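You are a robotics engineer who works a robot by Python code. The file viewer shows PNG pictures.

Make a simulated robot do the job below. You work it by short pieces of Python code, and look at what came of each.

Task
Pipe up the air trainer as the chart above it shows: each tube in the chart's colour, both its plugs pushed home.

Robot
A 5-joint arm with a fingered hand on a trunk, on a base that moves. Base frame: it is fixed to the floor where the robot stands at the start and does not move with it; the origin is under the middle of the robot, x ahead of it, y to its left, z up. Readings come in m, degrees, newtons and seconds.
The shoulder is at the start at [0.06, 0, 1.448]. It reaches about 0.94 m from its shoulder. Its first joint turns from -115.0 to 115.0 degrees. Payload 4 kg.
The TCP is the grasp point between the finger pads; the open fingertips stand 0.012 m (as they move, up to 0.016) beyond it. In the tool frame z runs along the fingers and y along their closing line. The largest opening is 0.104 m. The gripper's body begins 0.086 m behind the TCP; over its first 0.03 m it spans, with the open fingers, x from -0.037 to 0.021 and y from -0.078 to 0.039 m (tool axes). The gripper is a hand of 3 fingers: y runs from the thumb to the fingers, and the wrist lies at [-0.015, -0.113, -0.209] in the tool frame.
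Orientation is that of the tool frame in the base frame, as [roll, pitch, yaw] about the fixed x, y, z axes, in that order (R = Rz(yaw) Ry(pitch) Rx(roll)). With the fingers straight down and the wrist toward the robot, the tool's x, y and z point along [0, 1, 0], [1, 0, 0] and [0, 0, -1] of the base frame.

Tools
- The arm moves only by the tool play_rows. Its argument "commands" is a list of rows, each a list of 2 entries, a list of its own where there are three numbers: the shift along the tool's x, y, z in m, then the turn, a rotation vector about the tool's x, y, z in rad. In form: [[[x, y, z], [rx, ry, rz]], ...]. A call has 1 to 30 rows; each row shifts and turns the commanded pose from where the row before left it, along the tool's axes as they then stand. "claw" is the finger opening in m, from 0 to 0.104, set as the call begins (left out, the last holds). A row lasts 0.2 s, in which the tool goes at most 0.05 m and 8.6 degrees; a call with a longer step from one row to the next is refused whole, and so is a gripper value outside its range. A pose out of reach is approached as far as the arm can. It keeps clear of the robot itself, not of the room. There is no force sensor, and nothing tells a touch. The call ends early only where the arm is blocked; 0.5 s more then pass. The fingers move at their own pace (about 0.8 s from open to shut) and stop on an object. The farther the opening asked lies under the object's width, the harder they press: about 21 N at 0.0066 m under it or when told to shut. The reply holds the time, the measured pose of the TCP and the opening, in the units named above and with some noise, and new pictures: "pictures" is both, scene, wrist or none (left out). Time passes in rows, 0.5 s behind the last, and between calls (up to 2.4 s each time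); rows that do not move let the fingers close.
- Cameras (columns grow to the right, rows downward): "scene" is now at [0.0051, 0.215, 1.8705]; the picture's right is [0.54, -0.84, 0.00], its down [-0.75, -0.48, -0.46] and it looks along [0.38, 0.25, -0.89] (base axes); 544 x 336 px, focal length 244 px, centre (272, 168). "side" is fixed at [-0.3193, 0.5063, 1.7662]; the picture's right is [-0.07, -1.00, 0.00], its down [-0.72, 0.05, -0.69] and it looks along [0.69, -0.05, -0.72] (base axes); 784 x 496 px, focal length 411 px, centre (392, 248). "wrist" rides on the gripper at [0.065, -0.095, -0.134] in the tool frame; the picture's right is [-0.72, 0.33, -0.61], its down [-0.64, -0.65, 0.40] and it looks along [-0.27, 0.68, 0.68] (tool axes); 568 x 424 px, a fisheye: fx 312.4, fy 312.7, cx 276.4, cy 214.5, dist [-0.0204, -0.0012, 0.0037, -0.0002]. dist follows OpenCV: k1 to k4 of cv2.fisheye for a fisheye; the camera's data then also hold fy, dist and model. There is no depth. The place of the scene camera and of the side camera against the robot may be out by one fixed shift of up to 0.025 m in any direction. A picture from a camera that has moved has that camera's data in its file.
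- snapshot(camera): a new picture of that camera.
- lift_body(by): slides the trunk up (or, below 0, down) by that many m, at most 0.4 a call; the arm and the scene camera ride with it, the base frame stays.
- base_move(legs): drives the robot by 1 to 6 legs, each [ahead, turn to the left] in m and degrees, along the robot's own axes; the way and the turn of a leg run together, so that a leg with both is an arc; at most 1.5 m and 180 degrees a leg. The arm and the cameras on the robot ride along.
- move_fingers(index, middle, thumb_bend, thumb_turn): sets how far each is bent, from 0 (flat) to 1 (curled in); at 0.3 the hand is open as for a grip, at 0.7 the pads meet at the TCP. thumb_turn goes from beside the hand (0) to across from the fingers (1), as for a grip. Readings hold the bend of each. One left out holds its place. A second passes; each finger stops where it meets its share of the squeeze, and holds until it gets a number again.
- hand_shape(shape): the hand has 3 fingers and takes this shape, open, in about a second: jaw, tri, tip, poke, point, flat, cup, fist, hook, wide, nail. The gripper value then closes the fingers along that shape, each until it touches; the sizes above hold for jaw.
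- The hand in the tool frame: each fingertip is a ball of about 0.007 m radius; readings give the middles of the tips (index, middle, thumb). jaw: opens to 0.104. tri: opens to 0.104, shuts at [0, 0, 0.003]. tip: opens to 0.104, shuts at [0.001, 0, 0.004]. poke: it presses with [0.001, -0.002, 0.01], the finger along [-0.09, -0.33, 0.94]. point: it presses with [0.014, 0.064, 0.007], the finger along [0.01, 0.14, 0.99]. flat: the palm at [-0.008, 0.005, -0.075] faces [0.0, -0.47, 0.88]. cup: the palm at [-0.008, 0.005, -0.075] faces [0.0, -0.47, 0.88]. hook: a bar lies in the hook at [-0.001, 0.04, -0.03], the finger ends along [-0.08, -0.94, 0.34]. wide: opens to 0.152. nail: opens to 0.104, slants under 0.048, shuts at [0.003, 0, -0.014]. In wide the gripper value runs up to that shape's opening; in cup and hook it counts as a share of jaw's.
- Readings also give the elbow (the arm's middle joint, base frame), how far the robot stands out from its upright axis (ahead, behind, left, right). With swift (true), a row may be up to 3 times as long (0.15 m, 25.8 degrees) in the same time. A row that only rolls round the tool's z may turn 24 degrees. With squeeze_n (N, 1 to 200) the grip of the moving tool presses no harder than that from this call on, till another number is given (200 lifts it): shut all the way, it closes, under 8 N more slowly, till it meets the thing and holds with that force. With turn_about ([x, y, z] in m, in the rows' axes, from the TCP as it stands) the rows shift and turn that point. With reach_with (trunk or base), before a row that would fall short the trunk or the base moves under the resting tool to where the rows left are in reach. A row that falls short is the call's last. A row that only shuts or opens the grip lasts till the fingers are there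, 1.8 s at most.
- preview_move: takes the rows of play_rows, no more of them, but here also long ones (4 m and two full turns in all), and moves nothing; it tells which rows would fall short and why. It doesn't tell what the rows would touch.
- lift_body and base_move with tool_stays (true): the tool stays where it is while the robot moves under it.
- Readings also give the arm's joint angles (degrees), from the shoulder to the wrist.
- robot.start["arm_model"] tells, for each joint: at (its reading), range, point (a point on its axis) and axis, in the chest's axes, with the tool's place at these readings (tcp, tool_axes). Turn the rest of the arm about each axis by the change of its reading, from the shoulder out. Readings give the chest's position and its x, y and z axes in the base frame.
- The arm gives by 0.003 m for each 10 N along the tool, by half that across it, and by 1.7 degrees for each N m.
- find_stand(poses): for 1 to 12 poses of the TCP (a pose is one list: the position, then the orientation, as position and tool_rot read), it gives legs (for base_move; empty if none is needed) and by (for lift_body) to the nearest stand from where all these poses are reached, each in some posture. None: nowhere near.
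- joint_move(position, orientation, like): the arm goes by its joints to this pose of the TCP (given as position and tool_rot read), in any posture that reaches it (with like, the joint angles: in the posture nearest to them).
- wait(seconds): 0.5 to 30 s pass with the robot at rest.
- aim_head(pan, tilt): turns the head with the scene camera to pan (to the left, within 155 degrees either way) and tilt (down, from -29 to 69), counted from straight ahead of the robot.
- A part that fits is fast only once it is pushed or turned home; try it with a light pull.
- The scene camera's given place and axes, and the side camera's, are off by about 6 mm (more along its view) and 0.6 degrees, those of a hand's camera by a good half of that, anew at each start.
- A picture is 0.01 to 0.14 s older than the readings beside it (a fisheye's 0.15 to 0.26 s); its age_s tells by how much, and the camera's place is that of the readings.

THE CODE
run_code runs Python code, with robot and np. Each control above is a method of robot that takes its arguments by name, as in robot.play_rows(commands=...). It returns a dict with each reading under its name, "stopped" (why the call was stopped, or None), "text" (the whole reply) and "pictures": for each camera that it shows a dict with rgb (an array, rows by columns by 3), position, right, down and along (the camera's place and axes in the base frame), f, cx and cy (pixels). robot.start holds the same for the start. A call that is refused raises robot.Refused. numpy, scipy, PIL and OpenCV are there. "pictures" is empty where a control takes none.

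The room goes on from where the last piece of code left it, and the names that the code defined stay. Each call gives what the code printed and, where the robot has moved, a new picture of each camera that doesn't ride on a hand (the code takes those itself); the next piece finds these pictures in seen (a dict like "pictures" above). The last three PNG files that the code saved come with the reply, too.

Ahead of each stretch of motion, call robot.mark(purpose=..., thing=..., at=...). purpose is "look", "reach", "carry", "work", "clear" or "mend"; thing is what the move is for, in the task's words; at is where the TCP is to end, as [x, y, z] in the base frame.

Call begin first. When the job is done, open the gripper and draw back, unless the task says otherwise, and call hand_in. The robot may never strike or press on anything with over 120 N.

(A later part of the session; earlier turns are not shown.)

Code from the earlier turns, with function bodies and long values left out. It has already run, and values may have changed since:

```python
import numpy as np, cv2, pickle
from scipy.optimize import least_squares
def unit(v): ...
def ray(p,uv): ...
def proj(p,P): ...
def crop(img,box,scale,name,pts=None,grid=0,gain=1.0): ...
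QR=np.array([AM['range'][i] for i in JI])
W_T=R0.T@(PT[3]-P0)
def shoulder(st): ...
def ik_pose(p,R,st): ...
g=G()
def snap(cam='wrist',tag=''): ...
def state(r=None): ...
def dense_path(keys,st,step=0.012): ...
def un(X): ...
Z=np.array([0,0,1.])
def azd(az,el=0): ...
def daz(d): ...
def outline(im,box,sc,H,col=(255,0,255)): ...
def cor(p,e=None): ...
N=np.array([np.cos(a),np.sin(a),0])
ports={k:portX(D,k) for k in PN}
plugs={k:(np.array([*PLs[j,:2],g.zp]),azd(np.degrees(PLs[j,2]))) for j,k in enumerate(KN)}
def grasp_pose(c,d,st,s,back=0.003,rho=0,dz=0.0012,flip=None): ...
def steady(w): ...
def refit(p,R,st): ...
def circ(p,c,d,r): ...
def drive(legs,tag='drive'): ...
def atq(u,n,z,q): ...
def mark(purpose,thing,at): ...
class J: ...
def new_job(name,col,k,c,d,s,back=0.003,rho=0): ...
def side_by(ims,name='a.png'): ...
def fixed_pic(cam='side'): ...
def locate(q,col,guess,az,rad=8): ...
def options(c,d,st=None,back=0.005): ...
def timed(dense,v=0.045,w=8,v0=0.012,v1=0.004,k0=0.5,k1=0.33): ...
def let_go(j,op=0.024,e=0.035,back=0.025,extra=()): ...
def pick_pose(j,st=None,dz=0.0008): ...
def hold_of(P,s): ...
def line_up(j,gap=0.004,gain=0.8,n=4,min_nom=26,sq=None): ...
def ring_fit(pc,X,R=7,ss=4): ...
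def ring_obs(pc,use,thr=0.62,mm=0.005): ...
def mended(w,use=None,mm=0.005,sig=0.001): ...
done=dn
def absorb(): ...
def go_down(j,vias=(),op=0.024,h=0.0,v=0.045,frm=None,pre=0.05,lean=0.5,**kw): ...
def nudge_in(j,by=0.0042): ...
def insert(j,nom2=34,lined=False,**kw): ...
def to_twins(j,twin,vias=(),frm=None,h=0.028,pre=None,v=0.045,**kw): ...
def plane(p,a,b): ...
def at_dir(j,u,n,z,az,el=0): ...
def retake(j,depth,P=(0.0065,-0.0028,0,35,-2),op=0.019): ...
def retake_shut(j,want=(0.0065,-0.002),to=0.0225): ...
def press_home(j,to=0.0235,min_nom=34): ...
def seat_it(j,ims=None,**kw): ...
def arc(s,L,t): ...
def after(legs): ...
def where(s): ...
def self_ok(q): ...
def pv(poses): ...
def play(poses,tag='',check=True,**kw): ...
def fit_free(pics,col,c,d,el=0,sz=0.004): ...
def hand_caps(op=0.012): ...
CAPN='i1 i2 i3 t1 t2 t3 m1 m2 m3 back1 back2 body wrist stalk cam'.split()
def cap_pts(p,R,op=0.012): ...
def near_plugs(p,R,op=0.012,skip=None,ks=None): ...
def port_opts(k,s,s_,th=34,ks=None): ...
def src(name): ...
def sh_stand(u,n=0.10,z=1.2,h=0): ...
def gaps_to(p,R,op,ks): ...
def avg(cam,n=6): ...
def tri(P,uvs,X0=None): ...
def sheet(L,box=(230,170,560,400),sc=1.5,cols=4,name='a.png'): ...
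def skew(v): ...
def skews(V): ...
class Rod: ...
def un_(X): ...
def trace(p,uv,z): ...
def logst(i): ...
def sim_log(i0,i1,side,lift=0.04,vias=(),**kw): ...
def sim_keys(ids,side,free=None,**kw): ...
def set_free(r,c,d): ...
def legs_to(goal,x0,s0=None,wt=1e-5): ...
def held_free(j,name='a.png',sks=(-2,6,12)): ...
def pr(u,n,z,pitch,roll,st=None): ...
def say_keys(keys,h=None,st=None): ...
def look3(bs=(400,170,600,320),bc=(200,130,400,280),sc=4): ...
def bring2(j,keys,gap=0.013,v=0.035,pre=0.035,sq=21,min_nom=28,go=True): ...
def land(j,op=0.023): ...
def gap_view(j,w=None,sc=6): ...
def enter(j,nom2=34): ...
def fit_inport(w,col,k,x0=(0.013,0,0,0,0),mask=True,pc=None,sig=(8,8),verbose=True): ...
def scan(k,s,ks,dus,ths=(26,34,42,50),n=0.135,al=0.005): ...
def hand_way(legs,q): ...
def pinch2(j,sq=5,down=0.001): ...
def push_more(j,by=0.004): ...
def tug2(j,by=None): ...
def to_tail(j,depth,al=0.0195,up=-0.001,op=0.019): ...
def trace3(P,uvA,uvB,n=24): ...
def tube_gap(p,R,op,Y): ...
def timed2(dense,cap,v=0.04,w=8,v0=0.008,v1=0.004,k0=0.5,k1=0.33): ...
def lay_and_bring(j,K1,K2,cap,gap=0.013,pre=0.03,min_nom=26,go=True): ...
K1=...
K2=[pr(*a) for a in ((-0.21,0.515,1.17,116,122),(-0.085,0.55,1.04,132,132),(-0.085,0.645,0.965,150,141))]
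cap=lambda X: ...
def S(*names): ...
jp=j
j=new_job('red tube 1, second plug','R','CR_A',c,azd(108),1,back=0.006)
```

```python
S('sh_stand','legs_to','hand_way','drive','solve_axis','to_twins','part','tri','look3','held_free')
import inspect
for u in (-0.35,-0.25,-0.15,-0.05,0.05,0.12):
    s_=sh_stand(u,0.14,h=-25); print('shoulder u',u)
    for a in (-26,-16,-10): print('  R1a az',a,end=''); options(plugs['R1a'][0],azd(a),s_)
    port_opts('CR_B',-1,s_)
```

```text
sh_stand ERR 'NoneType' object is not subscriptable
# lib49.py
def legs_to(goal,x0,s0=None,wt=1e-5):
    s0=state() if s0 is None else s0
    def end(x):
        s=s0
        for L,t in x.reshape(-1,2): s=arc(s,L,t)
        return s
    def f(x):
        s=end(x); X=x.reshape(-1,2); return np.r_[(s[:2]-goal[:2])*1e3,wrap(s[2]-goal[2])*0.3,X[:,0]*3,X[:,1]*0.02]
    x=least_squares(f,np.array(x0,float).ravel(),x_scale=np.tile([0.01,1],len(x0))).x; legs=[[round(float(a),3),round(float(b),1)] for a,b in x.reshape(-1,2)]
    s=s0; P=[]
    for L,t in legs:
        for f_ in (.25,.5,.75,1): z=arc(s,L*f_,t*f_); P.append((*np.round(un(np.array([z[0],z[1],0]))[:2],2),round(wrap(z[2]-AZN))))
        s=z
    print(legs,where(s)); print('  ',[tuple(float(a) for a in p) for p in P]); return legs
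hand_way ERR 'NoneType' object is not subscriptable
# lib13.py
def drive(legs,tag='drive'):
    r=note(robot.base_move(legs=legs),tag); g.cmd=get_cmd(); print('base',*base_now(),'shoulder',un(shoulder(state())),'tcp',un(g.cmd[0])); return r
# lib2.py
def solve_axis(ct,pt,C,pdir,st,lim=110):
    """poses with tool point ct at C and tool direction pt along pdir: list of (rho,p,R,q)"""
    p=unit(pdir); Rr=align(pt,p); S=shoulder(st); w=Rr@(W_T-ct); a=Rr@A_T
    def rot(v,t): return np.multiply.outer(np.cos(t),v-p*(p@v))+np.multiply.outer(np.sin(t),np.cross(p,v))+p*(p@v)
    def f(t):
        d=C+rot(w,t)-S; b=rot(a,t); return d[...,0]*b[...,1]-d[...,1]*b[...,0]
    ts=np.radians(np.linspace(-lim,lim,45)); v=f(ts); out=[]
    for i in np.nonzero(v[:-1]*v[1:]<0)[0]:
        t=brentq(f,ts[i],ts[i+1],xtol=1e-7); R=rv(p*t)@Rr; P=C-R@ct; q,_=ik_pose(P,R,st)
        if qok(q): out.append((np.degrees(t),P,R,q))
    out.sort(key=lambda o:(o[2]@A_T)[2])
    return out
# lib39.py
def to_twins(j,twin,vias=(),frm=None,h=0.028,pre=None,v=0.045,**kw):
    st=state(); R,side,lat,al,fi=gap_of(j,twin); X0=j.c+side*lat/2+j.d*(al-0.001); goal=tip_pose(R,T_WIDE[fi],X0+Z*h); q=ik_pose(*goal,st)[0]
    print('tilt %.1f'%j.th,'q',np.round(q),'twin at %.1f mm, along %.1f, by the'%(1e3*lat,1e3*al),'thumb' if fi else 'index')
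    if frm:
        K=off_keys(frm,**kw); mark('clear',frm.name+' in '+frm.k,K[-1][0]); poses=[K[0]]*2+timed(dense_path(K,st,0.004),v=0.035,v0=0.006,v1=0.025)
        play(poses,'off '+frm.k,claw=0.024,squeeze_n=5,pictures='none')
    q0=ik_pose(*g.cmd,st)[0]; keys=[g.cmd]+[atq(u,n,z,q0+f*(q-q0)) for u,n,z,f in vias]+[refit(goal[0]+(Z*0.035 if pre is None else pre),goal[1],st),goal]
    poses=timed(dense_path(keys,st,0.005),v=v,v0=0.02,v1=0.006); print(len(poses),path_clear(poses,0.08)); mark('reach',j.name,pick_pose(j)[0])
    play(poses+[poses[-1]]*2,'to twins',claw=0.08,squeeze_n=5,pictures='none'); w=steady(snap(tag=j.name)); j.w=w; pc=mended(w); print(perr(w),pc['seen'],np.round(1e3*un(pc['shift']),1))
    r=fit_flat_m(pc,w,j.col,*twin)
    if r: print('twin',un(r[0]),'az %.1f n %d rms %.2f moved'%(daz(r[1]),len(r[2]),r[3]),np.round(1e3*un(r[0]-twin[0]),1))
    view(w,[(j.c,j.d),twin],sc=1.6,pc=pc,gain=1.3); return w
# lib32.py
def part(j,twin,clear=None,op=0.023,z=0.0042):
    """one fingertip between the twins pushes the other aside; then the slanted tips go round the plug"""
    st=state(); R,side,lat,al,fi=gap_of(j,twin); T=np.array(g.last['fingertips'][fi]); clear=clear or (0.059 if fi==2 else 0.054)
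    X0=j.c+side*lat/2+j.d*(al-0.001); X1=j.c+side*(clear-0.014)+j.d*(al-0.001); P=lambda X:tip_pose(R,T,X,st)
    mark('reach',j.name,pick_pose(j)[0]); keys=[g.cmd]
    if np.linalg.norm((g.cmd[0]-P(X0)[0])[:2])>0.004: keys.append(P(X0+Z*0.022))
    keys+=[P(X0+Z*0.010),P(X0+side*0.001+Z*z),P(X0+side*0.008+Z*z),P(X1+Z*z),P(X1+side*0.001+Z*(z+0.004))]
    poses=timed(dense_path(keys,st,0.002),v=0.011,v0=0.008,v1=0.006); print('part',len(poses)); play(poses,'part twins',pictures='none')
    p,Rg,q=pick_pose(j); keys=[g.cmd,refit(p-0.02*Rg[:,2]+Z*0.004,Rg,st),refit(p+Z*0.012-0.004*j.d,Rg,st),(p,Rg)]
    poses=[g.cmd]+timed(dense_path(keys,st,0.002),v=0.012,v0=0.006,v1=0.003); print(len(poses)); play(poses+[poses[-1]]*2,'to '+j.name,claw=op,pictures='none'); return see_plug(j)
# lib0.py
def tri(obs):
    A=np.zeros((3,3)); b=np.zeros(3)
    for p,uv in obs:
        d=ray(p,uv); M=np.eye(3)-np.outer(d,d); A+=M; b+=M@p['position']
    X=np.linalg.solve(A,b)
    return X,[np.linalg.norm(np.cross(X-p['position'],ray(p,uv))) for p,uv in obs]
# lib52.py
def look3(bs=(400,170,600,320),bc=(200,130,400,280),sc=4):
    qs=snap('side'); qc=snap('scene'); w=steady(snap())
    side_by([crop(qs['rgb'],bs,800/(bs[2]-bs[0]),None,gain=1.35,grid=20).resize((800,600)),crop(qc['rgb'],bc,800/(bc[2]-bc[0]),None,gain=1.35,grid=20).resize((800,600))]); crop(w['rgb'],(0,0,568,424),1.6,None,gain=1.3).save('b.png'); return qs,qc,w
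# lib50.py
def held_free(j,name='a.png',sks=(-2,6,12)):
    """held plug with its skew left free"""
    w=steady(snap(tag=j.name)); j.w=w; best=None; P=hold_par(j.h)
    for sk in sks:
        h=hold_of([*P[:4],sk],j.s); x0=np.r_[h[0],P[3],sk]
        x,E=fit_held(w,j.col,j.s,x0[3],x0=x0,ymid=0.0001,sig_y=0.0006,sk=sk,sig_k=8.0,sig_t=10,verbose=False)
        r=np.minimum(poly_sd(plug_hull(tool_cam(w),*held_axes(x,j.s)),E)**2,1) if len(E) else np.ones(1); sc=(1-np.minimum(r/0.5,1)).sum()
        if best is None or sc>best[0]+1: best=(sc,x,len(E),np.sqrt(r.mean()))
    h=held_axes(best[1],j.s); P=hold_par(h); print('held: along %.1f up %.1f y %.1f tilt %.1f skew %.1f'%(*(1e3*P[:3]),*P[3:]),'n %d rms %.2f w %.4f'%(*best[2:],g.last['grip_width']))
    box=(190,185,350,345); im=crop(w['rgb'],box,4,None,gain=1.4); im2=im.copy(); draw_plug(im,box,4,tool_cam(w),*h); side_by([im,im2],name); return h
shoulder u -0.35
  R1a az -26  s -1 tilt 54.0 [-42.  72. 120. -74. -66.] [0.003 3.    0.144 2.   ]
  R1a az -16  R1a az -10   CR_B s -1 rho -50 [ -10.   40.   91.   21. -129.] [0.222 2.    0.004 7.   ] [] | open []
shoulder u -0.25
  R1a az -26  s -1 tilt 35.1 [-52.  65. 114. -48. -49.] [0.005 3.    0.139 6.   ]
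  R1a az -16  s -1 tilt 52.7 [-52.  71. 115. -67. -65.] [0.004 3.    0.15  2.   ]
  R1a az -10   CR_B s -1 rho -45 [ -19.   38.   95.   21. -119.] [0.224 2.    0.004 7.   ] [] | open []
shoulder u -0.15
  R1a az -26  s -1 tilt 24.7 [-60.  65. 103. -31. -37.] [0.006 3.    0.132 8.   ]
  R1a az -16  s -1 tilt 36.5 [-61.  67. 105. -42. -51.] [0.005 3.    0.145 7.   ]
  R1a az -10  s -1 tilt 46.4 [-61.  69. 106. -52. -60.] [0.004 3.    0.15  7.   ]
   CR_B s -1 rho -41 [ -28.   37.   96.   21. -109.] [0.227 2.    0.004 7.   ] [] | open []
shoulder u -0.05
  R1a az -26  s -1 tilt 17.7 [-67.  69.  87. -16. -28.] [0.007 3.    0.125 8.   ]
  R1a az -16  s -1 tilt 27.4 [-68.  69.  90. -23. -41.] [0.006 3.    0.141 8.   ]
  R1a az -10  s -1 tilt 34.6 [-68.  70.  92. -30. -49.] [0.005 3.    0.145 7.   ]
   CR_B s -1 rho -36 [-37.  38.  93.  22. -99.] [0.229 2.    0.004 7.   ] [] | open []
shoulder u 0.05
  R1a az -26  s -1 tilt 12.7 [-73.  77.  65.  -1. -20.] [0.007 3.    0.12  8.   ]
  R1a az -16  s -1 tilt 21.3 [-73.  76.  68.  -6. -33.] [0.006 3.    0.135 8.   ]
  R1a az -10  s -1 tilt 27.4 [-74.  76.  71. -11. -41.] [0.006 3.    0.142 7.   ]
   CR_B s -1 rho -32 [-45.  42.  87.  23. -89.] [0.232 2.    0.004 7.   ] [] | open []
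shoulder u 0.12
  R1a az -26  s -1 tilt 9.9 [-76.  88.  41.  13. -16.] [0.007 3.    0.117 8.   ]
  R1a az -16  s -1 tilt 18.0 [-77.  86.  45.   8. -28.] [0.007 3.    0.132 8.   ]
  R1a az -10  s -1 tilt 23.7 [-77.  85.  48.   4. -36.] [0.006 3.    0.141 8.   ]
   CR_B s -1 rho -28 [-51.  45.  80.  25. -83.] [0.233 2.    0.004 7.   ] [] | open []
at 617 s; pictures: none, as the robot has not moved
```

```python
ks=list(done)+['CR_B']
print(g.last['stands out'])
Qs=fixed_pic(); ya=locate(Qs,'Y',plugs['Y2a'][0],60); yb=locate(Qs,'Y',plugs['Y2b'][0],92)
for u in (-0.05,0.0,0.05,0.10,0.15,0.2,0.3):
    s_=sh_stand(u,0.15,h=-25); print('shoulder u',u)
    port_opts('CV_B',1,s_,ks=ks); port_opts('CV_B',1,s_,th=42,ks=ks); port_opts('SV_B',1,s_,th=42,ks=ks); port_opts('SD_B',1,s_,ks=ks+['SV_B'])
    print('  Y2a',end=''); options(*plugs['Y2a'],s_); print('  Y2b',end=''); options(*plugs['Y2b'],s_)
crop(Qs['rgb'],(430,225,550,300),8,None,gain=1.3).save('a.png')
```

```text
[0.471, 0.286, 0.58, 0.326]
side 388 4 ports; shift unz mm [ 1.5 -1.6  0.6] turn deg [ 0.01 -0.01  0.02] res 0.02
   Y [0.0956 0.543  0.7868] az 62.8 rms 0.35 n 27
   Y [0.0854 0.505  0.7868] az 91.6 rms 0.38 n 26
shoulder u -0.05
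   CV_B s 1 rho 41 [-22.  46. 104.   4. 109.] [ 0.13   6.     0.008 19.   ] ['CR_A plug body 12', 'CR_A tube body -25 @86'] | open ['CR_A plug body 12', 'CR_A tube body -25 @86']
   CV_B s 1 rho 44 [-23.  46. 108.  -6. 116.] [0.125 6.    0.011 3.   ] ['CR_A tube body -23 @90'] | open ['CR_A tube body -23 @90']
   SV_B s 1 rho 61 [-48.  51.  98.  -5. 146.] [0.115 6.    0.011 3.   ] ['SV_P plug back1 4', 'SV_P tube back2 -17 @75'] | open ['SV_P plug back1 4', 'SV_P tube back2 -17 @75']
   SD_B s 1 rho 52 [-44.  38.  98.  15. 134.] [0.217 6.    0.01  3.   ] [] | open []
  Y2a  s 1 tilt 5.3 [ -2.  60. 128. -45.   9.] [0.007 3.    0.168 4.   ]
  Y2b  s -1 tilt 22.2 [ -4.  69.  86.  66. 146.] [ 0.006  3.     0.088 18.   ]
shoulder u 0.0
   CV_B s 1 rho 43 [-27.  46. 104.   4. 115.] [ 0.128  6.     0.008 19.   ] ['CR_A tube body -20 @86'] | open ['CR_A tube body -20 @86']
   CV_B s 1 rho 47 [-28.  46. 107.  -6. 122.] [0.123 6.    0.011 3.   ] ['CR_A tube body -19 @90'] | open ['CR_A tube body -19 @90']
   SV_B s 1 rho 65 [-52.  54.  93.  -4. 151.] [0.113 6.    0.011 3.   ] ['SV_P plug back1 5', 'SV_P tube back2 -17 @80'] | open ['SV_P plug back1 5', 'SV_P tube back2 -17 @80']
   SD_B s 1 rho 55 [-49.  40.  94.  16. 139.] [0.215 6.    0.01  3.   ] [] | open []
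  Y2a  s 1 tilt 10.1 [ -8.  61. 130. -49.  17.] [0.007 3.    0.169 4.   ]
  Y2b  s -1 tilt 14.6 [-12.  67.  93.  60. 157.] [ 0.007  3.     0.09  18.   ]
shoulder u 0.05
   CV_B s 1 rho 46 [-32.  46. 103.   4. 120.] [ 0.126  6.     0.008 19.   ] ['CR_A tube body -16 @86'] | open ['CR_A tube body -16 @86']
   CV_B s 1 rho 50 [-33.  46. 107.  -6. 127.] [0.121 6.    0.011 3.   ] ['CR_A tube body -14 @90'] | open ['CR_A tube body -14 @90']
   SV_B s 1 rho 68 [-56.  56.  88.  -3. 156.] [0.111 6.    0.011 3.   ] ['SV_P plug back1 5', 'SV_P tube back2 -19 @80'] | open ['SV_P plug back1 5', 'SV_P tube back2 -19 @80']
   SD_B s 1 rho 58 [-53.  43.  90.  17. 143.] [0.214 6.    0.01  3.   ] [] | open []
  Y2a  s 1 tilt 15.7 [-14.  62. 132. -54.  25.] [0.007 3.    0.171 4.   ]
  Y2b  s -1 tilt 7.4 [-21.  65.  96.  56. 168.] [ 0.007  3.     0.093 18.   ]
shoulder u 0.1
   CV_B s 1 rho 48 [-37.  47. 101.   5. 126.] [ 0.125  6.     0.008 19.   ] ['CR_A tube body -12 @86'] | open ['CR_A tube body -12 @86']
   CV_B s 1 rho 53 [-37.  47. 105.  -5. 133.] [0.119 6.    0.011 3.   ] ['CR_A tube body -9 @90'] | open ['CR_A tube body -9 @90']
   SV_B s 1 rho 71 [-60.  60.  82.  -2. 161.] [0.109 6.    0.011 3.   ] ['SV_P plug back1 7', 'SV_P tube back2 -17 @80'] | open ['SV_P plug back1 7', 'SV_P tube back2 -17 @80']
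   SD_B s 1 rho 60 [-57.  46.  84.  18. 148.] [0.212 6.    0.01  3.   ] [] | open []
  Y2a  s 1 tilt 22.2 [-21.  65. 133. -60.  34.] [0.006 3.    0.172 4.   ]
  Y2bshoulder u 0.15
   CV_B s 1 rho 51 [-42.  48.  99.   5. 131.] [ 0.123  6.     0.008 19.   ] ['CR_A tube body -8 @86'] | open ['CR_A tube body -8 @86']
   CV_B s 1 rho 57 [-42.  49. 103.  -5. 139.] [0.117 6.    0.011 3.   ] ['CR_A tube body -5 @90'] | open ['CR_A tube body -5 @90']
   SV_B s 1 rho 75 [-63.  64.  74.  -1. 165.] [0.108 4.    0.011 3.   ] ['SV_P plug back1 8', 'SV_P tube back2 -18 @84'] | open ['SV_P plug back1 8', 'SV_P tube back2 -18 @84']
   SD_B s 1 rho 63 [-60.  50.  77.  19. 152.] [0.211 6.    0.01  3.   ] [] | open []
  Y2a  s 1 tilt 30.1 [-28.  68. 133. -67.  44.] [0.006 3.    0.174 4.   ]
  Y2b  s 1 tilt 1.2 [-32.  61. 136. -54.   2.] [0.007 3.    0.197 4.   ]
shoulder u 0.2
   CV_B s 1 rho 53 [-46.  50.  95.   6. 136.] [ 0.121  6.     0.008 19.   ] ['CR_A tube body -4 @86'] | open ['CR_A tube body -4 @86']
   CV_B s 1 rho 60 [-47.  50.  99.  -5. 144.] [0.115 6.    0.011 3.   ] ['CR_A tube body 0 @90'] | open ['CR_A tube body 0 @90']
   SV_B s 1 rho 79 [-66.  69.  65.   1. 169.] [0.105 4.    0.011 3.   ] ['SV_P plug back1 10', 'SV_P tube back2 -17 @84'] | open ['SV_P plug back1 10', 'SV_P tube back2 -17 @84']
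   SD_B s 1 rho 65 [-63.  55.  69.  21. 156.] [0.209 6.    0.01  3.   ] [] | open []
  Y2a  s 1 tilt 40.3 [-35.  72. 131. -76.  55.] [0.003 7.    0.177 4.   ]
  Y2b  s 1 tilt 6.6 [-39.  61. 135. -53.  11.] [0.007 3.    0.196 4.   ]
shoulder u 0.3
   CV_B s 1 rho 59 [-54.  55.  86.   8. 145.] [ 0.118  6.     0.008 19.   ] ['CR_A tube body 5 @86'] | open ['CR_A tube body 5 @86']
   CV_B s 1 rho 67 [-55.  55.  90.  -3. 154.] [0.112 6.    0.011 3.   ] ['CR_A tube body 11 @90'] | open ['CR_A tube body 11 @90']
   SV_B out of reach list index out of range
   SD_B s 1 rho 71 [-69.  68.  46.  28. 163.] [0.206 6.    0.01  3.   ] [] | open []
  Y2a  Y2b  s 1 tilt 17.3 [-52.  62. 130. -52.  27.] [0.007 3.    0.196 4.   ]
at 617 s; pictures: a.png
```

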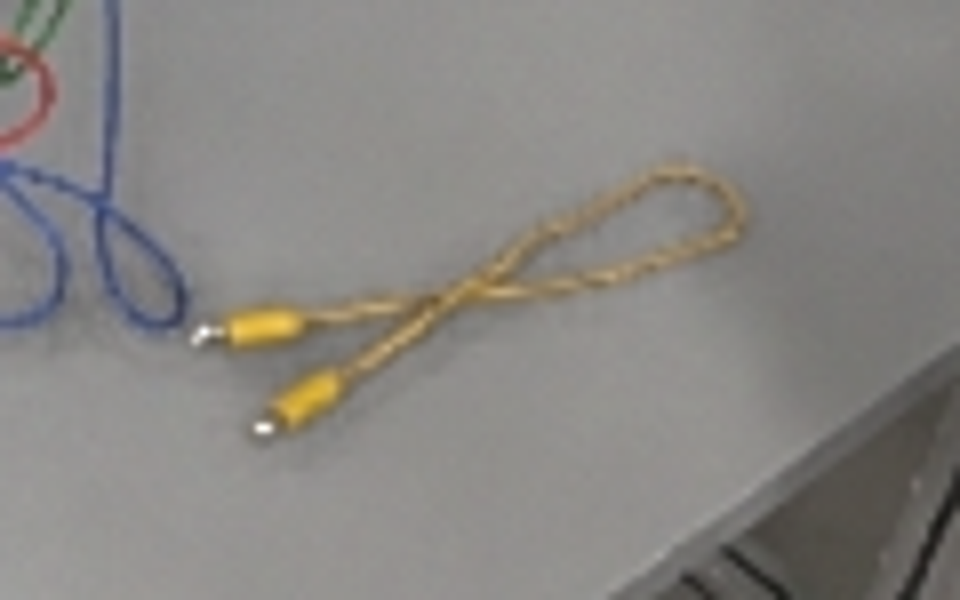

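```python
say_keys(K1+K2,jp.h)
import glob,re
txt={f:open(f).read() for f in glob.glob('lib*.py')}
for nm in ('sh_stand','hand_way','say_keys','cap','arc','where'):
    for f,t in txt.items():
        for m in re.finditer(r'^(def %s\(.*(?:\n[ \t]+.*)*|%s=.*)'%(nm,nm),t,re.M): print(f,m.group(0))
print([ (np.round(x,2),cap(np.array(x))) for x in [(0,0.5,0.8),(0,0.5,1.0),(-0.2,0.5,1.25),(-0.3,0.5,1.2)]])
```

```text
[-0.204  0.507  0.809] q [-78.  65. 102. -37.  51.] az 107 el 0
   [-0.15  0.49  0.93] q [-76.  42. 123. -32.  62.] az 97 el 5
   [-0.06   0.505  1.13 ] q [-69.   8. 144. -29.  98.] az 62 el 29
   [-0.045  0.51   1.24 ] q [-68.  -8. 144. -22. 114.] az 45 el 40
   [-0.17   0.505  1.262] q [-78.   6. 130. -28. 120.] az 47 el 46
   [-0.29   0.51   1.245] q [-83.  22. 110. -24. 120.] az 53 el 46
   [-0.21   0.515  1.17 ] q [-79.  20. 123. -27. 122.] az 47 el 38
   [-0.085  0.55   1.04 ] q [-69.  26. 133. -27. 132.] az 28 el 20
   [-0.085  0.645  0.965] q [-63.  41. 108.   1. 141.] az 16 el 1
lib43.py def arc(s,L,t):
    s=s.copy(); a=np.radians(s[2]+t/2); c=L if abs(t)<1e-6 else L*np.sin(np.radians(t)/2)/(np.radians(t)/2); s[:2]+=c*np.array([np.cos(a),np.sin(a)]); s[2]+=t; return s
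lib43.py def where(s): return 'base %s heading %.0f shoulder %s'%(np.round(un(np.array([s[0],s[1],0]))[:2],3),wrap(s[2]-AZN),np.round(un(shoulder(s))[:2],3))
[(array([0. , 0.5, 0.8]), 0.04), (array([0. , 0.5, 1. ]), 0.04), (array([-0.2 ,  0.5 ,  1.25]), 0.03), (array([-0.3,  0.5,  1.2]), 0.03)]
at 617 s; pictures: none, as the robot has not moved
```

```python
for k_,v_ in list(globals().items()):
    if isinstance(v_,np.ndarray) and v_.ndim==2 and v_.shape[1]==3 and 4<=len(v_)<=40:
        u_=np.array([un(x) for x in v_])
        if u_[:,1].min()>0.4 and u_[:,1].max()<0.8 and u_[:,2].min()>0.7: print(k_,np.round(u_,3).tolist())
print(CAPN, hand_caps(0.023))
qc=snap('scene')
side_by([crop(Qs['rgb'],(255,215,395,355),5,None,gain=1.35,grid=20),crop(qc['rgb'],(95,95,235,235),5,None,gain=1.35,grid=20)])
```

```text
PX [[-0.366, 0.772, 1.032], [-0.265, 0.772, 1.031], [-0.14, 0.773, 1.029], [-0.03, 0.772, 1.03], [0.082, 0.774, 1.027], [0.151, 0.772, 1.028], [0.237, 0.771, 1.029], [-0.356, 0.772, 0.936], [-0.306, 0.77, 0.938], [-0.256, 0.771, 0.936], [-0.136, 0.771, 0.936], [-0.084, 0.773, 0.933], [-0.035, 0.772, 0.933], [0.091, 0.772, 0.932], [0.16, 0.77, 0.933], [-0.261, 0.77, 0.843], [-0.171, 0.771, 0.84], [-0.081, 0.769, 0.841], [0.012, 0.774, 0.836], [0.172, 0.773, 0.835]]
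Y [[0.297, 0.689, 0.792], [0.274, 0.677, 0.806], [0.25, 0.662, 0.817], [0.229, 0.645, 0.828], [0.212, 0.625, 0.841], [0.199, 0.604, 0.857], [0.19, 0.588, 0.879], [0.19, 0.584, 0.907], [0.196, 0.593, 0.932], [0.201, 0.608, 0.954], [0.204, 0.623, 0.974], [0.207, 0.638, 0.992], [0.215, 0.659, 1.0], [0.226, 0.672, 0.984], [0.239, 0.691, 0.969], [0.253, 0.726, 0.968]]
Y2_ [[0.274, 0.677, 0.806], [0.25, 0.662, 0.817], [0.229, 0.645, 0.828], [0.212, 0.625, 0.841], [0.199, 0.604, 0.857], [0.19, 0.588, 0.879], [0.19, 0.584, 0.907], [0.196, 0.593, 0.932], [0.201, 0.608, 0.954], [0.204, 0.623, 0.974], [0.207, 0.638, 0.992], [0.215, 0.665, 1.008], [0.223, 0.7, 1.024], [0.227, 0.73, 1.028]]
['i1', 'i2', 'i3', 't1', 't2', 't3', 'm1', 'm2', 'm3', 'back1', 'back2', 'body', 'wrist', 'stalk', 'cam'] [((0.003, 0.0165, -0.0138), (0.003, 0.031, -0.0185), 0.0078), ((0.003, 0.031, -0.0185), (0.004, 0.0474, -0.032), 0.009), ((0.004, 0.0474, -0.032), (0.005, 0.04165, -0.07), 0.01), ((0.003, -0.018500000000000003, -0.015), (0.003, -0.0415, -0.0235), 0.0085), ((0.003, -0.0415, -0.0235), (0.004, -0.043300000000000005, -0.058), 0.0105), ((0.004, -0.043300000000000005, -0.058), (-0.005, -0.03, -0.095), 0.019), ((-0.009, -0.003, -0.055), (-0.011, 0.004, -0.036), 0.008), ((-0.011, 0.004, -0.036), (-0.013, 0.03, -0.035), 0.009), ((-0.013, 0.03, -0.035), (-0.013, 0.038, -0.072), 0.01), ((0.004, 0.03, -0.075), (0, -0.005, -0.115), 0.018), ((-0.018, 0.03, -0.075), (-0.018, -0.005, -0.115), 0.018), ((-0.01, -0.04, -0.112), (-0.015, -0.085, -0.17), 0.038), ((-0.015, -0.085, -0.17), (np.float64(-0.015095815300519202), np.float64(-0.11348500740434635), np.float64(-0.20920401395491445)), 0.046), ((0.015, -0.085, -0.16), (0.066, -0.097, -0.138), 0.006), ((0.067, -0.097, -0.137), (0.068, -0.099, -0.139), 0.013)]
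at 617 s; pictures: a.png
```

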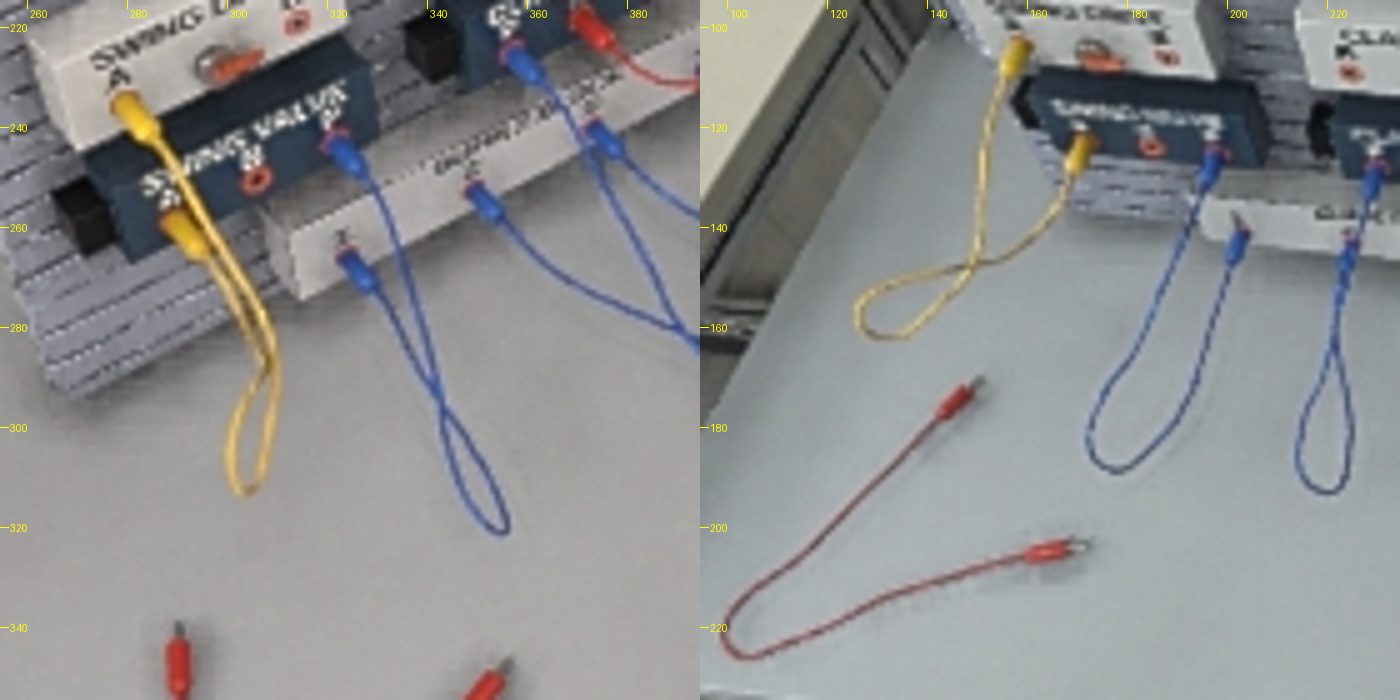

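```python
Qc=fixed_pic('scene')
def curve3(A,B,qa,qb,n=24):
    def res(P,m=200):
        P=np.array(P,float); s=np.r_[0,np.linalg.norm(np.diff(P,axis=0),axis=1).cumsum()]; t=np.linspace(0,s[-1],m); return np.c_[np.interp(t,s,P[:,0]),np.interp(t,s,P[:,1])]
    A,B=res(A,70),res(B,70); X=np.zeros((70,70,3)); C=np.zeros((70,70))
    for i in range(70):
        for k in range(70): X[i,k],e=tri([(qa,A[i]),(qb,B[k])]); C[i,k]=sum(e)
    D=np.full((70,70),1e9); D[0,0]=0; bk={}
    for i in range(70):
        for k in range(70):
            for di,dk in((1,1),(1,2),(2,1),(1,3),(3,1)):
                if i>=di and k>=dk:
                    c_=D[i-di,k-dk]+C[i,k]*(di+dk)/2+0.3*np.linalg.norm(X[i,k]-X[i-di,k-dk])
                    if c_<D[i,k]: D[i,k]=c_; bk[i,k]=(i-di,k-dk)
    p=(69,69); L=[p]
    while p in bk: p=bk[p]; L.append(p)
    L=L[::-1]; P=np.array([X[a] for a in L]); print('length %.3f mean gap %.1f mm'%(np.linalg.norm(np.diff(P,axis=0),axis=1).sum(),1e3*np.mean([C[a] for a in L]))); return P[np.linspace(0,len(P)-1,n).astype(int)]
sa=lambda P:[(255+x/5,215+y/5) for x,y in P]; sb=lambda P:[(95+(x-700)/5,95+y/5) for x,y in P]
B_=sb([(1007,80),(990,140),(982,210),(975,265),(945,305),(905,335),(870,335),(857,315),(875,290),(930,272),(990,262),(1040,230),(1070,178)])
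for A_ in ([(157,143),(190,195),(230,255),(265,315),(277,360),(272,420),(262,475),(247,495),(232,470),(232,425),(250,390),(268,365),(252,335),(230,290),(205,258)],
           [(157,143),(190,195),(230,255),(265,315),(272,355),(250,390),(232,425),(232,470),(247,495),(262,475),(272,420),(275,370),(252,335),(230,290),(205,258)]):
    P=curve3(sa(A_),B_,Qs,Qc); print(np.round([un(x) for x in P[::2]],3).tolist())
    if 'TY1' not in globals(): TY1=P
TB1=curve3(sa([(365,180),(395,235),(415,310),(435,385),(455,460),(475,515),(500,535),(507,515),(480,455),(440,390),(405,340),(372,293)]),sb([(1208,185),(1185,240),(1160,305),(1130,360),(1098,410),(1088,445),(1110,472),(1150,455),(1190,405),(1210,340),(1235,265)]),Qs,Qc); print(np.round([un(x) for x in TB1[::2]],3).tolist())
```

```text
scene 390 2 ports; shift unz mm [-12.9  21.3 -28.8] turn deg [ 0.01  0.64 -0.45] res 0.05
Traceback (most recent call last):
  File "code304", line 22, in <module>
    P=curve3(sa(A_),B_,Qs,Qc); print(np.round([un(x) for x in P[::2]],3).tolist())
  File "code304", line 7, in curve3
    for k in range(70): X[i,k],e=tri([(qa,A[i]),(qb,B[k])]); C[i,k]=sum(e)
                                 ~~~^^^^^^^^^^^^^^^^^^^^^^^
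TypeError: tri() missing 1 required positional argument: 'uvs'
at 617 s; pictures: none, as the robot has not moved
```

```python
def tri2(obs):
    A=np.zeros((3,3)); b=np.zeros(3)
    for p,uv in obs:
        d=ray(p,uv); M=np.eye(3)-np.outer(d,d); A+=M; b+=M@p['position']
    X=np.linalg.solve(A,b); return X,[np.linalg.norm(np.cross(X-p['position'],ray(p,uv))) for p,uv in obs]
Xs=np.array([ports['SD_B'],ports['SV_B'],ports['CR_B'],ports['SD_A']-0.0135*N,ports['SV_A']-0.0135*N,ports['SV_P']-0.0135*N,ports['S1']-0.0135*N,ports['CV_P']-0.0135*N,plugs['R1a'][0],plugs['R1b'][0]])
uv=np.array(sb([(1163,62),(1151,146),(1351,73),(1016,56),(1078,155),(1213,163),(1238,242),(1372,179),(957,401),(1050,551)]))-0.5
so=least_squares(lambda e:np.r_[(proj(cor(qc,e),Xs)-uv).ravel()/0.4,e[:3]/0.02,e[3:]/0.012],np.zeros(6),x_scale=1e-3); Qc=cor(qc,so.x); print(np.round(so.x*1e3,1),np.round(proj(Qc,Xs)-uv,1).tolist())
def curve3(A,B,qa,qb,n=24):
    def res(P,m=200):
        P=np.array(P,float)-0.5; s=np.r_[0,np.linalg.norm(np.diff(P,axis=0),axis=1).cumsum()]; t=np.linspace(0,s[-1],m); return np.c_[np.interp(t,s,P[:,0]),np.interp(t,s,P[:,1])]
    A,B=res(A,70),res(B,70); X=np.zeros((70,70,3)); C=np.zeros((70,70))
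    for i in range(70):
        for k in range(70): X[i,k],e=tri2([(qa,A[i]),(qb,B[k])]); C[i,k]=sum(e)
    D=np.full((70,70),1e9); D[0,0]=0; bk={}
    for i in range(70):
        for k in range(70):
            for di,dk in((1,1),(1,2),(2,1),(1,3),(3,1)):
                if i>=di and k>=dk:
                    c_=D[i-di,k-dk]+C[i,k]*(di+dk)/2+0.3*np.linalg.norm(X[i,k]-X[i-di,k-dk])
                    if c_<D[i,k]: D[i,k]=c_; bk[i,k]=(i-di,k-dk)
    p=(69,69); L=[p]
    while p in bk: p=bk[p]; L.append(p)
    L=L[::-1]; P=np.array([X[a] for a in L]); print('length %.3f mean gap %.1f mm'%(np.linalg.norm(np.diff(P,axis=0),axis=1).sum(),1e3*np.mean([C[a] for a in L]))); return P[np.linspace(0,len(P)-1,n).astype(int)]
TYs=[]
for A_ in ([(157,143),(190,195),(230,255),(265,315),(277,360),(272,420),(262,475),(247,495),(232,470),(232,425),(250,390),(268,365),(252,335),(230,290),(205,258)],
           [(157,143),(190,195),(230,255),(265,315),(272,355),(250,390),(232,425),(232,470),(247,495),(262,475),(272,420),(275,370),(252,335),(230,290),(205,258)]):
    P=curve3(sa(A_),B_,Qs,Qc); print(np.round([un(x) for x in P[::2]],3).tolist()); TYs.append(P)
TB1=curve3(sa([(365,180),(395,235),(415,310),(435,385),(455,460),(475,515),(500,535),(507,515),(480,455),(440,390),(405,340),(372,293)]),sb([(1208,185),(1185,240),(1160,305),(1130,360),(1098,410),(1088,445),(1110,472),(1150,455),(1190,405),(1210,340),(1235,265)]),Qs,Qc); print(np.round([un(x) for x in TB1[::2]],3).tolist())
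```

```text
[-10.    6.5  -1.4   2.4  -1.8  -2.2] [[0.5, -1.1], [-0.0, -0.0], [-0.4, -0.0], [-0.5, 0.5], [0.2, -0.2], [-0.2, 0.6], [-0.1, 0.3], [0.3, 0.5], [-0.2, -0.3], [0.5, -0.2]]
length 0.432 mean gap 1.0 mm
[[-0.374, 0.732, 1.025], [-0.375, 0.704, 1.018], [-0.374, 0.676, 1.007], [-0.374, 0.649, 0.992], [-0.377, 0.626, 0.974], [-0.392, 0.6, 0.959], [-0.411, 0.579, 0.952], [-0.429, 0.567, 0.969], [-0.42, 0.581, 0.99], [-0.397, 0.601, 0.985], [-0.373, 0.664, 0.941], [-0.365, 0.704, 0.934]]
length 0.502 mean gap 1.1 mm
[[-0.374, 0.732, 1.025], [-0.375, 0.709, 1.019], [-0.375, 0.681, 1.009], [-0.374, 0.659, 0.998], [-0.374, 0.634, 0.984], [-0.395, 0.623, 0.949], [-0.415, 0.611, 0.929], [-0.418, 0.567, 0.961], [-0.409, 0.56, 1.006], [-0.386, 0.61, 0.98], [-0.37, 0.677, 0.934], [-0.365, 0.704, 0.934]]
length 0.439 mean gap 1.3 mm
[[-0.264, 0.734, 0.928], [-0.27, 0.699, 0.924], [-0.279, 0.667, 0.907], [-0.288, 0.642, 0.891], [-0.299, 0.61, 0.882], [-0.309, 0.584, 0.877], [-0.317, 0.553, 0.862], [-0.299, 0.554, 0.83], [-0.281, 0.599, 0.814], [-0.275, 0.637, 0.816], [-0.273, 0.671, 0.823], [-0.271, 0.712, 0.826]]
at 617 s; pictures: none, as the robot has not moved
```

```python
TY1=TYs[0]
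def fore_gap(p,R,s_,Y):
    q,_=ik_pose(p,R,s_); W=p+R@W_T; S_=shoulder(s_); dh=unit((W-S_)*[1,1,0]); a=np.radians(q[1]+q[2]); fa=dh*np.sin(a)+Z*np.cos(a)
    P=W-np.outer(np.linspace(0,0.3,10),fa); return round(1e3*(np.linalg.norm(P[:,None]-Y[None],axis=2).min()-0.05))
for nm,az_,us in (('R1a',-16,(-0.15,)),('R1a',-12,(-0.1,)),('R1a',-26,(-0.25,)),('R1b',-70,(-0.5,)),('R1b',-60,(-0.42,-0.45)),('R1b',-55,(-0.4,))):
    for u in us:
        s_=sh_stand(u,0.14,h=-25); p,R,th,q=grasp_pose(plugs[nm][0],azd(az_),s_,-1,back=0.006,dz=0.0008)
        print(nm,az_,u,'tilt %.0f'%th,np.round(q),'| Y1',tube_gap(p,R,0.023,TY1),fore_gap(p,R,s_,TY1),'| B1',tube_gap(p,R,0.023,TB1),'wrist',np.round(un(p+R@W_T),3))
```

```text
R1a -16 -0.15 tilt 36 [-61.  67. 105. -42. -51.] | Y1 wrist 24 at [-0.42  0.57  0.96] 46 | B1 wrist 75 at [-0.32  0.55  0.86] wrist [-0.392  0.476  0.955]
R1a -12 -0.1 tilt 37 [-65.  68.  99. -37. -51.] | Y1 wrist 22 at [-0.42  0.57  0.96] 44 | B1 wrist 68 at [-0.32  0.55  0.86] wrist [-0.383  0.482  0.954]
R1a -26 -0.25 tilt 35 [-52.  65. 114. -48. -49.] | Y1 wrist 29 at [-0.42  0.57  0.96] 50 | B1 wrist 92 at [-0.32  0.55  0.86] wrist [-0.415  0.468  0.957]
R1b -70 -0.5 tilt 39 [ -5.  68. 135. -75. -53.] | Y1 back2 103 at [-0.42  0.57  0.96] 143 | B1 m3 60 at [-0.31  0.55  0.85] wrist [-0.423  0.352  0.95 ]
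R1b -60 -0.42 tilt 36 [-17.  68. 137. -76. -51.] | Y1 back2 106 at [-0.42  0.57  0.96] 148 | B1 m3 64 at [-0.31  0.55  0.85] wrist [-0.39   0.346  0.955]
R1b -60 -0.45 tilt 43 [-13.  72. 136. -82. -57.] | Y1 back2 110 at [-0.41  0.58  0.95] 144 | B1 m3 66 at [-0.31  0.55  0.85] wrist [-0.407  0.336  0.941]
R1b -55 -0.4 tilt 39 [-20.  70. 138. -79. -53.] | Y1 back2 109 at [-0.42  0.57  0.96] 148 | B1 m3 67 at [-0.31  0.55  0.85] wrist [-0.383  0.339  0.95 ]
at 617 s; pictures: none, as the robot has not moved
```

```python
sA=sh_stand(-0.13,0.05,h=-35); print(QR.tolist())
for a in (-26,-20,-16): print(a,end=''); options(plugs['R1a'][0],azd(a),sA)
p,R,th,q=grasp_pose(plugs['R1a'][0],azd(-18),sA,-1,back=0.006,dz=0.0008); print(tube_gap(p,R,0.023,TY1),fore_gap(p,R,sA,TY1))
port_opts('CR_B',-1,sA)
legs=legs_to(sA,[[-0.10,-60],[-0.25,0],[-0.10,50]])
T=pr(-0.10,0.52,1.10,128,15); qT=ik_pose(*T,state())[0]; print(np.round(qT)); hand_way(legs,qT)
for k_ in [(-0.485,0.53,0.83,128,-50),(-0.48,0.48,0.95,125,-60),(-0.45,0.48,1.15,115,-95),(-0.39,0.50,1.27,110,-115),(-0.27,0.51,1.265,110,-118),(-0.19,0.52,1.18,118,-118),(-0.08,0.545,1.07,135,-115)]:
    P_=pr(*k_,st=sA); h=hold_of([0.005,-0.0035,0,30,0],-1); d_=P_[1]@h[1]; print(k_,np.round(ik_pose(*P_,sA)[0]),'az %.0f el %.0f'%(daz(d_),np.degrees(np.arcsin(d_[2]))),tube_gap(*P_,0.012,TY1))
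```

```text
[[-112.0, 112.0], [-18.0, 155.0], [2.0, 147.0], [-115.0, 115.0], [-172.0, 172.0]]
-26  s -1 tilt 27.9 [-67.  71.  84. -20. -41.] [0.006 3.    0.136 8.   ]
-20  s -1 tilt 35.3 [-67.  72.  86. -27. -50.] [0.005 3.    0.144 7.   ]
-16  s -1 tilt 41.4 [-68.  72.  87. -33. -56.] [0.005 3.    0.147 7.   ]
wrist 30 at [-0.42  0.57  0.96] 52
   CR_B s -1 rho -40 [ -39.   51.   70.   33. -107.] [0.227 2.    0.004 7.   ] [] | open []
[[-0.002, -51.6], [-0.354, -7.7], [-0.109, 49.1]] base [-0.164  0.001] heading -35 shoulder [-0.13  0.05]
   [(0.28, 0.11, -38.0), (0.28, 0.11, -51.0), (0.28, 0.11, -64.0), (0.28, 0.11, -77.0), (0.19, 0.09, -79.0), (0.1, 0.08, -81.0), (0.02, 0.06, -83.0), (-0.07, 0.05, -84.0), (-0.1, 0.05, -72.0), (-0.12, 0.04, -60.0), (-0.15, 0.02, -48.0), (-0.16, 0.0, -35.0)]
[-71.  14. 127. -13.  15.]
(0.00 0.59 | 0.28 0.11 -38) (0.11 0.64 | 0.28 0.11 -51) (0.24 0.67 | 0.28 0.11 -64) (0.36 0.66 | 0.28 0.11 -77) (0.29 0.64 | 0.19 0.09 -79) (0.22 0.62 | 0.10 0.08 -81) (0.15 0.60 | 0.02 0.06 -83) (0.08 0.59 | -0.07 0.05 -84) (-0.06 0.60 | -0.10 0.05 -72) (-0.20 0.59 | -0.12 0.04 -60) (-0.34 0.54 | -0.15 0.02 -48) (-0.46 0.47 | -0.16 0.00 -35)
(-0.485, 0.53, 0.83, 128, -50) [-73.  60. 106. -38. -50.] az -14 el 7 body 78 at [-0.43  0.57  0.97]
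(-0.48, 0.48, 0.95, 125, -60) [-77.  39. 125. -39. -60.] az -4 el 15 t2 97 at [-0.43  0.57  0.97]
(-0.45, 0.48, 1.15, 115, -95) [-76.   9. 136. -30. -95.] az 24 el 40 i1 190 at [-0.43  0.57  0.98]
(-0.39, 0.5, 1.27, 110, -115) [ -69.   -7.  136.  -19. -115.] az 42 el 46 i3 268 at [-0.42  0.58  0.99]
(-0.27, 0.51, 1.265, 110, -118) [ -56.  -13.  143.  -19. -118.] az 33 el 46 i3 276 at [-0.42  0.58  0.99]
(-0.19, 0.52, 1.18, 118, -118) [ -47.   -4.  146.  -23. -118.] az 22 el 38 i3 246 at [-0.4   0.6   0.99]
(-0.08, 0.545, 1.07, 135, -115) [ -34.   13.  136.  -14. -115.] az 4 el 21 back2 257 at [-0.37  0.63  0.98]
at 617 s; pictures: none, as the robot has not moved
```

```python
jp=j
w=let_go(j,extra=[pr(-0.03,0.63,1.10,142,110),T])
mark('reach','red tube 2, first plug',grasp_pose(plugs['R1a'][0],azd(-20),sA,-1,back=0.006,dz=0.0008)[0])
legs=[[0.0,-51.6],[-0.354,-7.7],[-0.109,49.1]]
r=drive(legs)
w=steady(snap(tag='after drive')); pc=mended(w,mm=0.014,sig=0.006); print(pc['seen'],np.round(1e3*un(pc['shift']),1))
crop(w['rgb'],(0,0,568,424),1.6,None,gain=1.3).save('a.png')
```

```text
let go 24 min clearance table 0.210 panel 0.008
base [-0.1525 -0.0131] -31.99660562119388 shoulder [-0.1207  0.0378  1.199 ] tcp [-0.4788  0.4368  1.0992]
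['res 0.0'] [0.2 1.5 1.4]
at 630 s; pictures: scene, side, a.png
```

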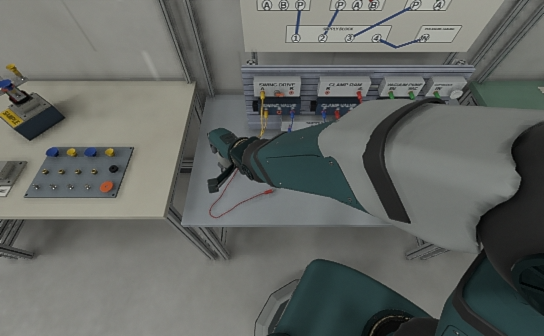

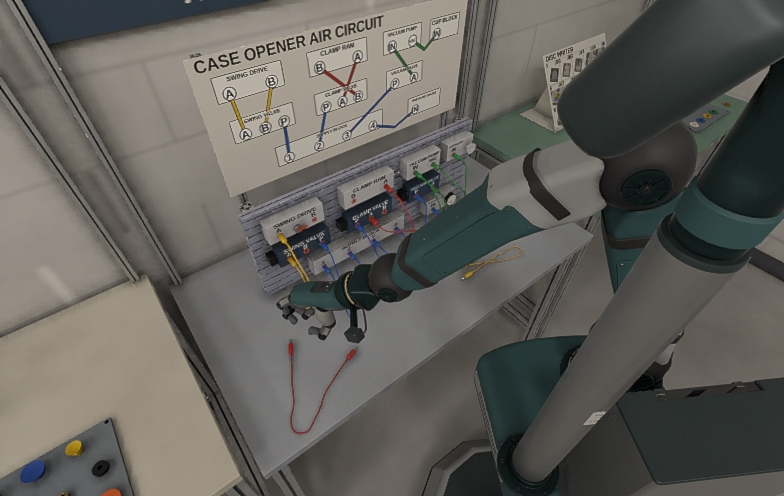

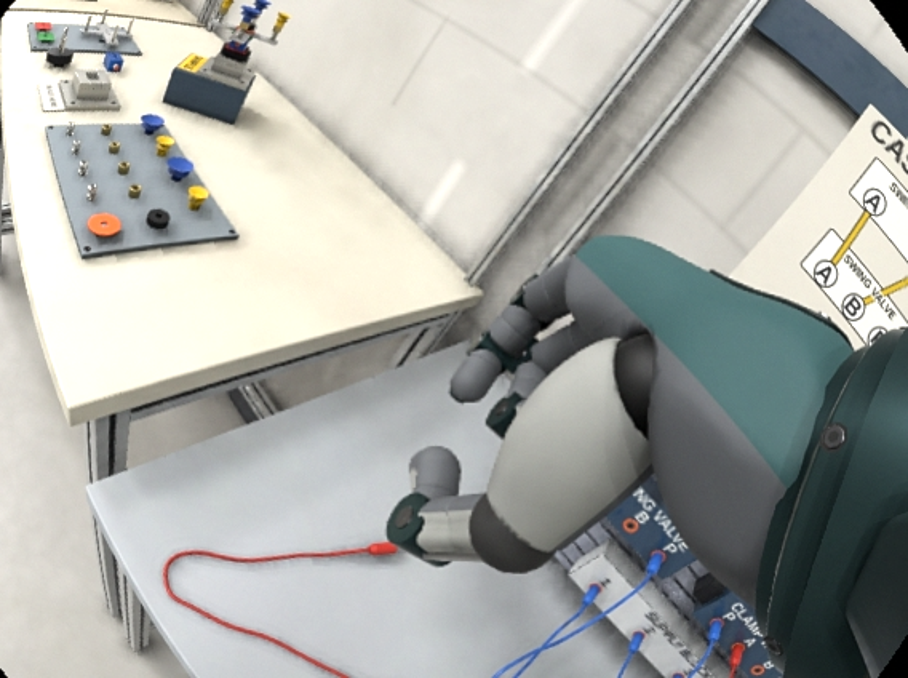

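```python
S('ring_obs','cor','shift_world')
pc0=cor(w); box=(320,290,520,424); im=crop(w['rgb'],box,5,None,gain=1.3,grid=20)
for k_ in ports:
    uv_=proj(pc0,ports[k_])
    if box[0]<uv_[0]<box[2] and box[1]<uv_[1]<box[3]: outline(im,box,5,circ(pc0,ports[k_],N,0.00875),(0,255,0)); print(k_,np.round(uv_,1))
im.save('a.png'); print(np.round(proj(pc0,plugs['R1a'][0]),1))
```

```text
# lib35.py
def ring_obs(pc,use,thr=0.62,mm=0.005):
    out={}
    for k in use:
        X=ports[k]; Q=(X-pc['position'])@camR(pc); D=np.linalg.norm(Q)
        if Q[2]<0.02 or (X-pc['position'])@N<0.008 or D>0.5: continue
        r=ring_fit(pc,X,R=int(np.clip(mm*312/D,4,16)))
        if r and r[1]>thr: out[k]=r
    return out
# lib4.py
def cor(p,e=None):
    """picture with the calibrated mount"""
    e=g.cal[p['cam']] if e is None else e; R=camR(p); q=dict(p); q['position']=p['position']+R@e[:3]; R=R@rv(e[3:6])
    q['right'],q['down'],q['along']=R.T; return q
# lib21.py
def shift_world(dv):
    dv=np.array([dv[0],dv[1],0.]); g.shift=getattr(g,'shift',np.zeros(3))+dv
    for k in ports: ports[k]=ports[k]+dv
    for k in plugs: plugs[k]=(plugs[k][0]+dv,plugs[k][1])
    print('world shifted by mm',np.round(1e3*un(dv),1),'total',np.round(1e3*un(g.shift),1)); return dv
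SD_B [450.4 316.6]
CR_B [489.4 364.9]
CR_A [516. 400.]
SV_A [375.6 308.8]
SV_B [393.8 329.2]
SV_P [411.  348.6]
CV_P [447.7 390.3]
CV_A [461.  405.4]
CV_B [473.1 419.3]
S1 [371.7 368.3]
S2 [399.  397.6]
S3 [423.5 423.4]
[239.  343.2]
at 630 s; pictures: a.png
```

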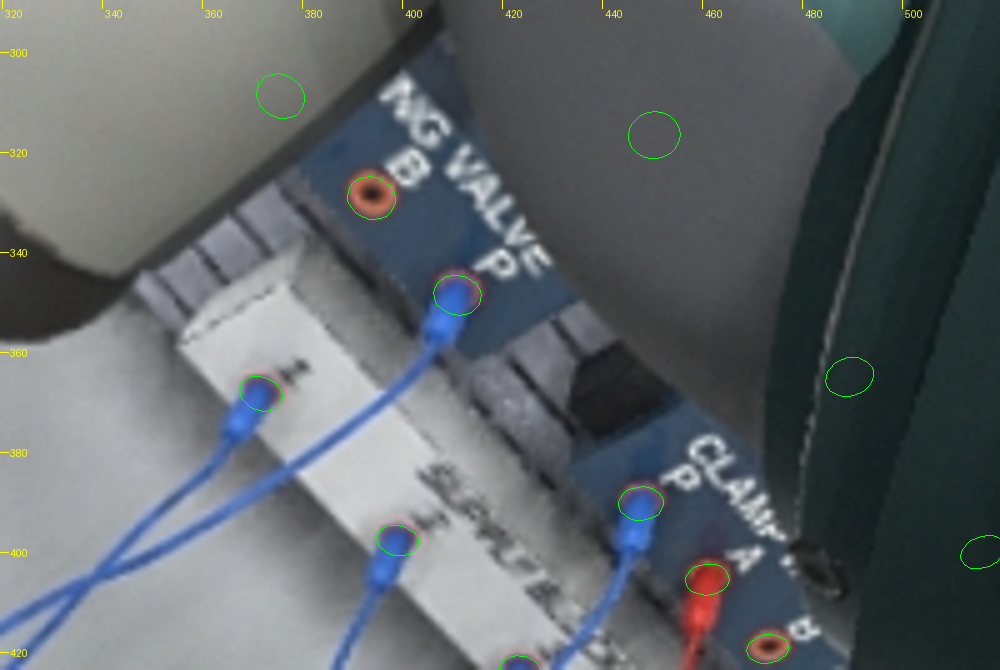

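```python
c,d=plugs['R1a']; st=state()
for a in (-22,-20,-18): print(a,end=''); options(c,azd(a))
j=new_job('red tube 2, first plug','R','CR_B',c,azd(-19),-1,back=0.006)
p,R,q=pick_pose(j); q0=ik_pose(*g.cmd,st)[0]
def dry(vias,h,pre,lean):
    keys=[g.cmd]+[atq(u,n,z,q0+f*(q-q0)) for u,n,z,f in vias]; ax=unit(Z*(1-lean)-lean*R[:,2]); ax=ax/ax[2]
    keys+=[refit(p+ax*(h+pre),R,st),refit(p+ax*h,R,st),(p,R)]
    for P_ in timed(dense_path(keys,st,0.005))[::2]: print(np.round(un(P_[0]),3),tube_gap(*P_,0.023,TY1))
dry([(-0.495,0.48,0.93,0.7)],0.022,0.025,0.9)
```

```text
-22  s -1 tilt 32.5 [-64.  73.  81. -22. -47.] [0.006 3.    0.141 6.   ]
-20  s -1 tilt 35.2 [-65.  73.  82. -24. -50.] [0.005 3.    0.144 7.   ]
-18  s -1 tilt 38.0 [-65.  73.  83. -27. -52.] [0.005 3.    0.145 7.   ]
[-0.48   0.439  1.089] m3 173 at [-0.43  0.57  0.98]
[-0.484  0.45   1.048] m3 145 at [-0.43  0.57  0.98]
[-0.489  0.466  0.99 ] m3 115 at [-0.43  0.57  0.98]
[-0.491  0.495  0.925] m2 88 at [-0.43  0.57  0.97]
[-0.485  0.551  0.859] body 46 at [-0.43  0.57  0.97]
[-0.479  0.589  0.818] body 31 at [-0.42  0.57  0.96]
[-0.474  0.605  0.794] wrist 29 at [-0.42  0.57  0.96]
[-0.471  0.613  0.781] wrist 27 at [-0.42  0.57  0.96]
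at 630 s; pictures: none, as the robot has not moved
```

```python
w=go_down(j,[(-0.495,0.48,0.93,0.7)],op=0.023,h=0.022,pre=0.025,lean=0.9)
```

```text
tilt 36.5 q [-65.  73.  83. -26. -51.] clear [0.004 3.    0.145 7.   ]
13 min clearance table 0.026 panel 0.159
pic 394 off cmd mm [1.  0.4 0. ] deg [-0.07 -0.16 -0.04]
ports ['res 0.0'] true-read mm [0.2 1.5 1.4]
plug [-0.4732  0.6177  0.7868] az -27.8 n 72 rms 0.34 moved [-1.4  6.7  0. ]
in tool: along 22.9 up -24.3 y 3.9 tilt 35.9 skew -9.1
at 633 s; pictures: scene, side, a.png
```

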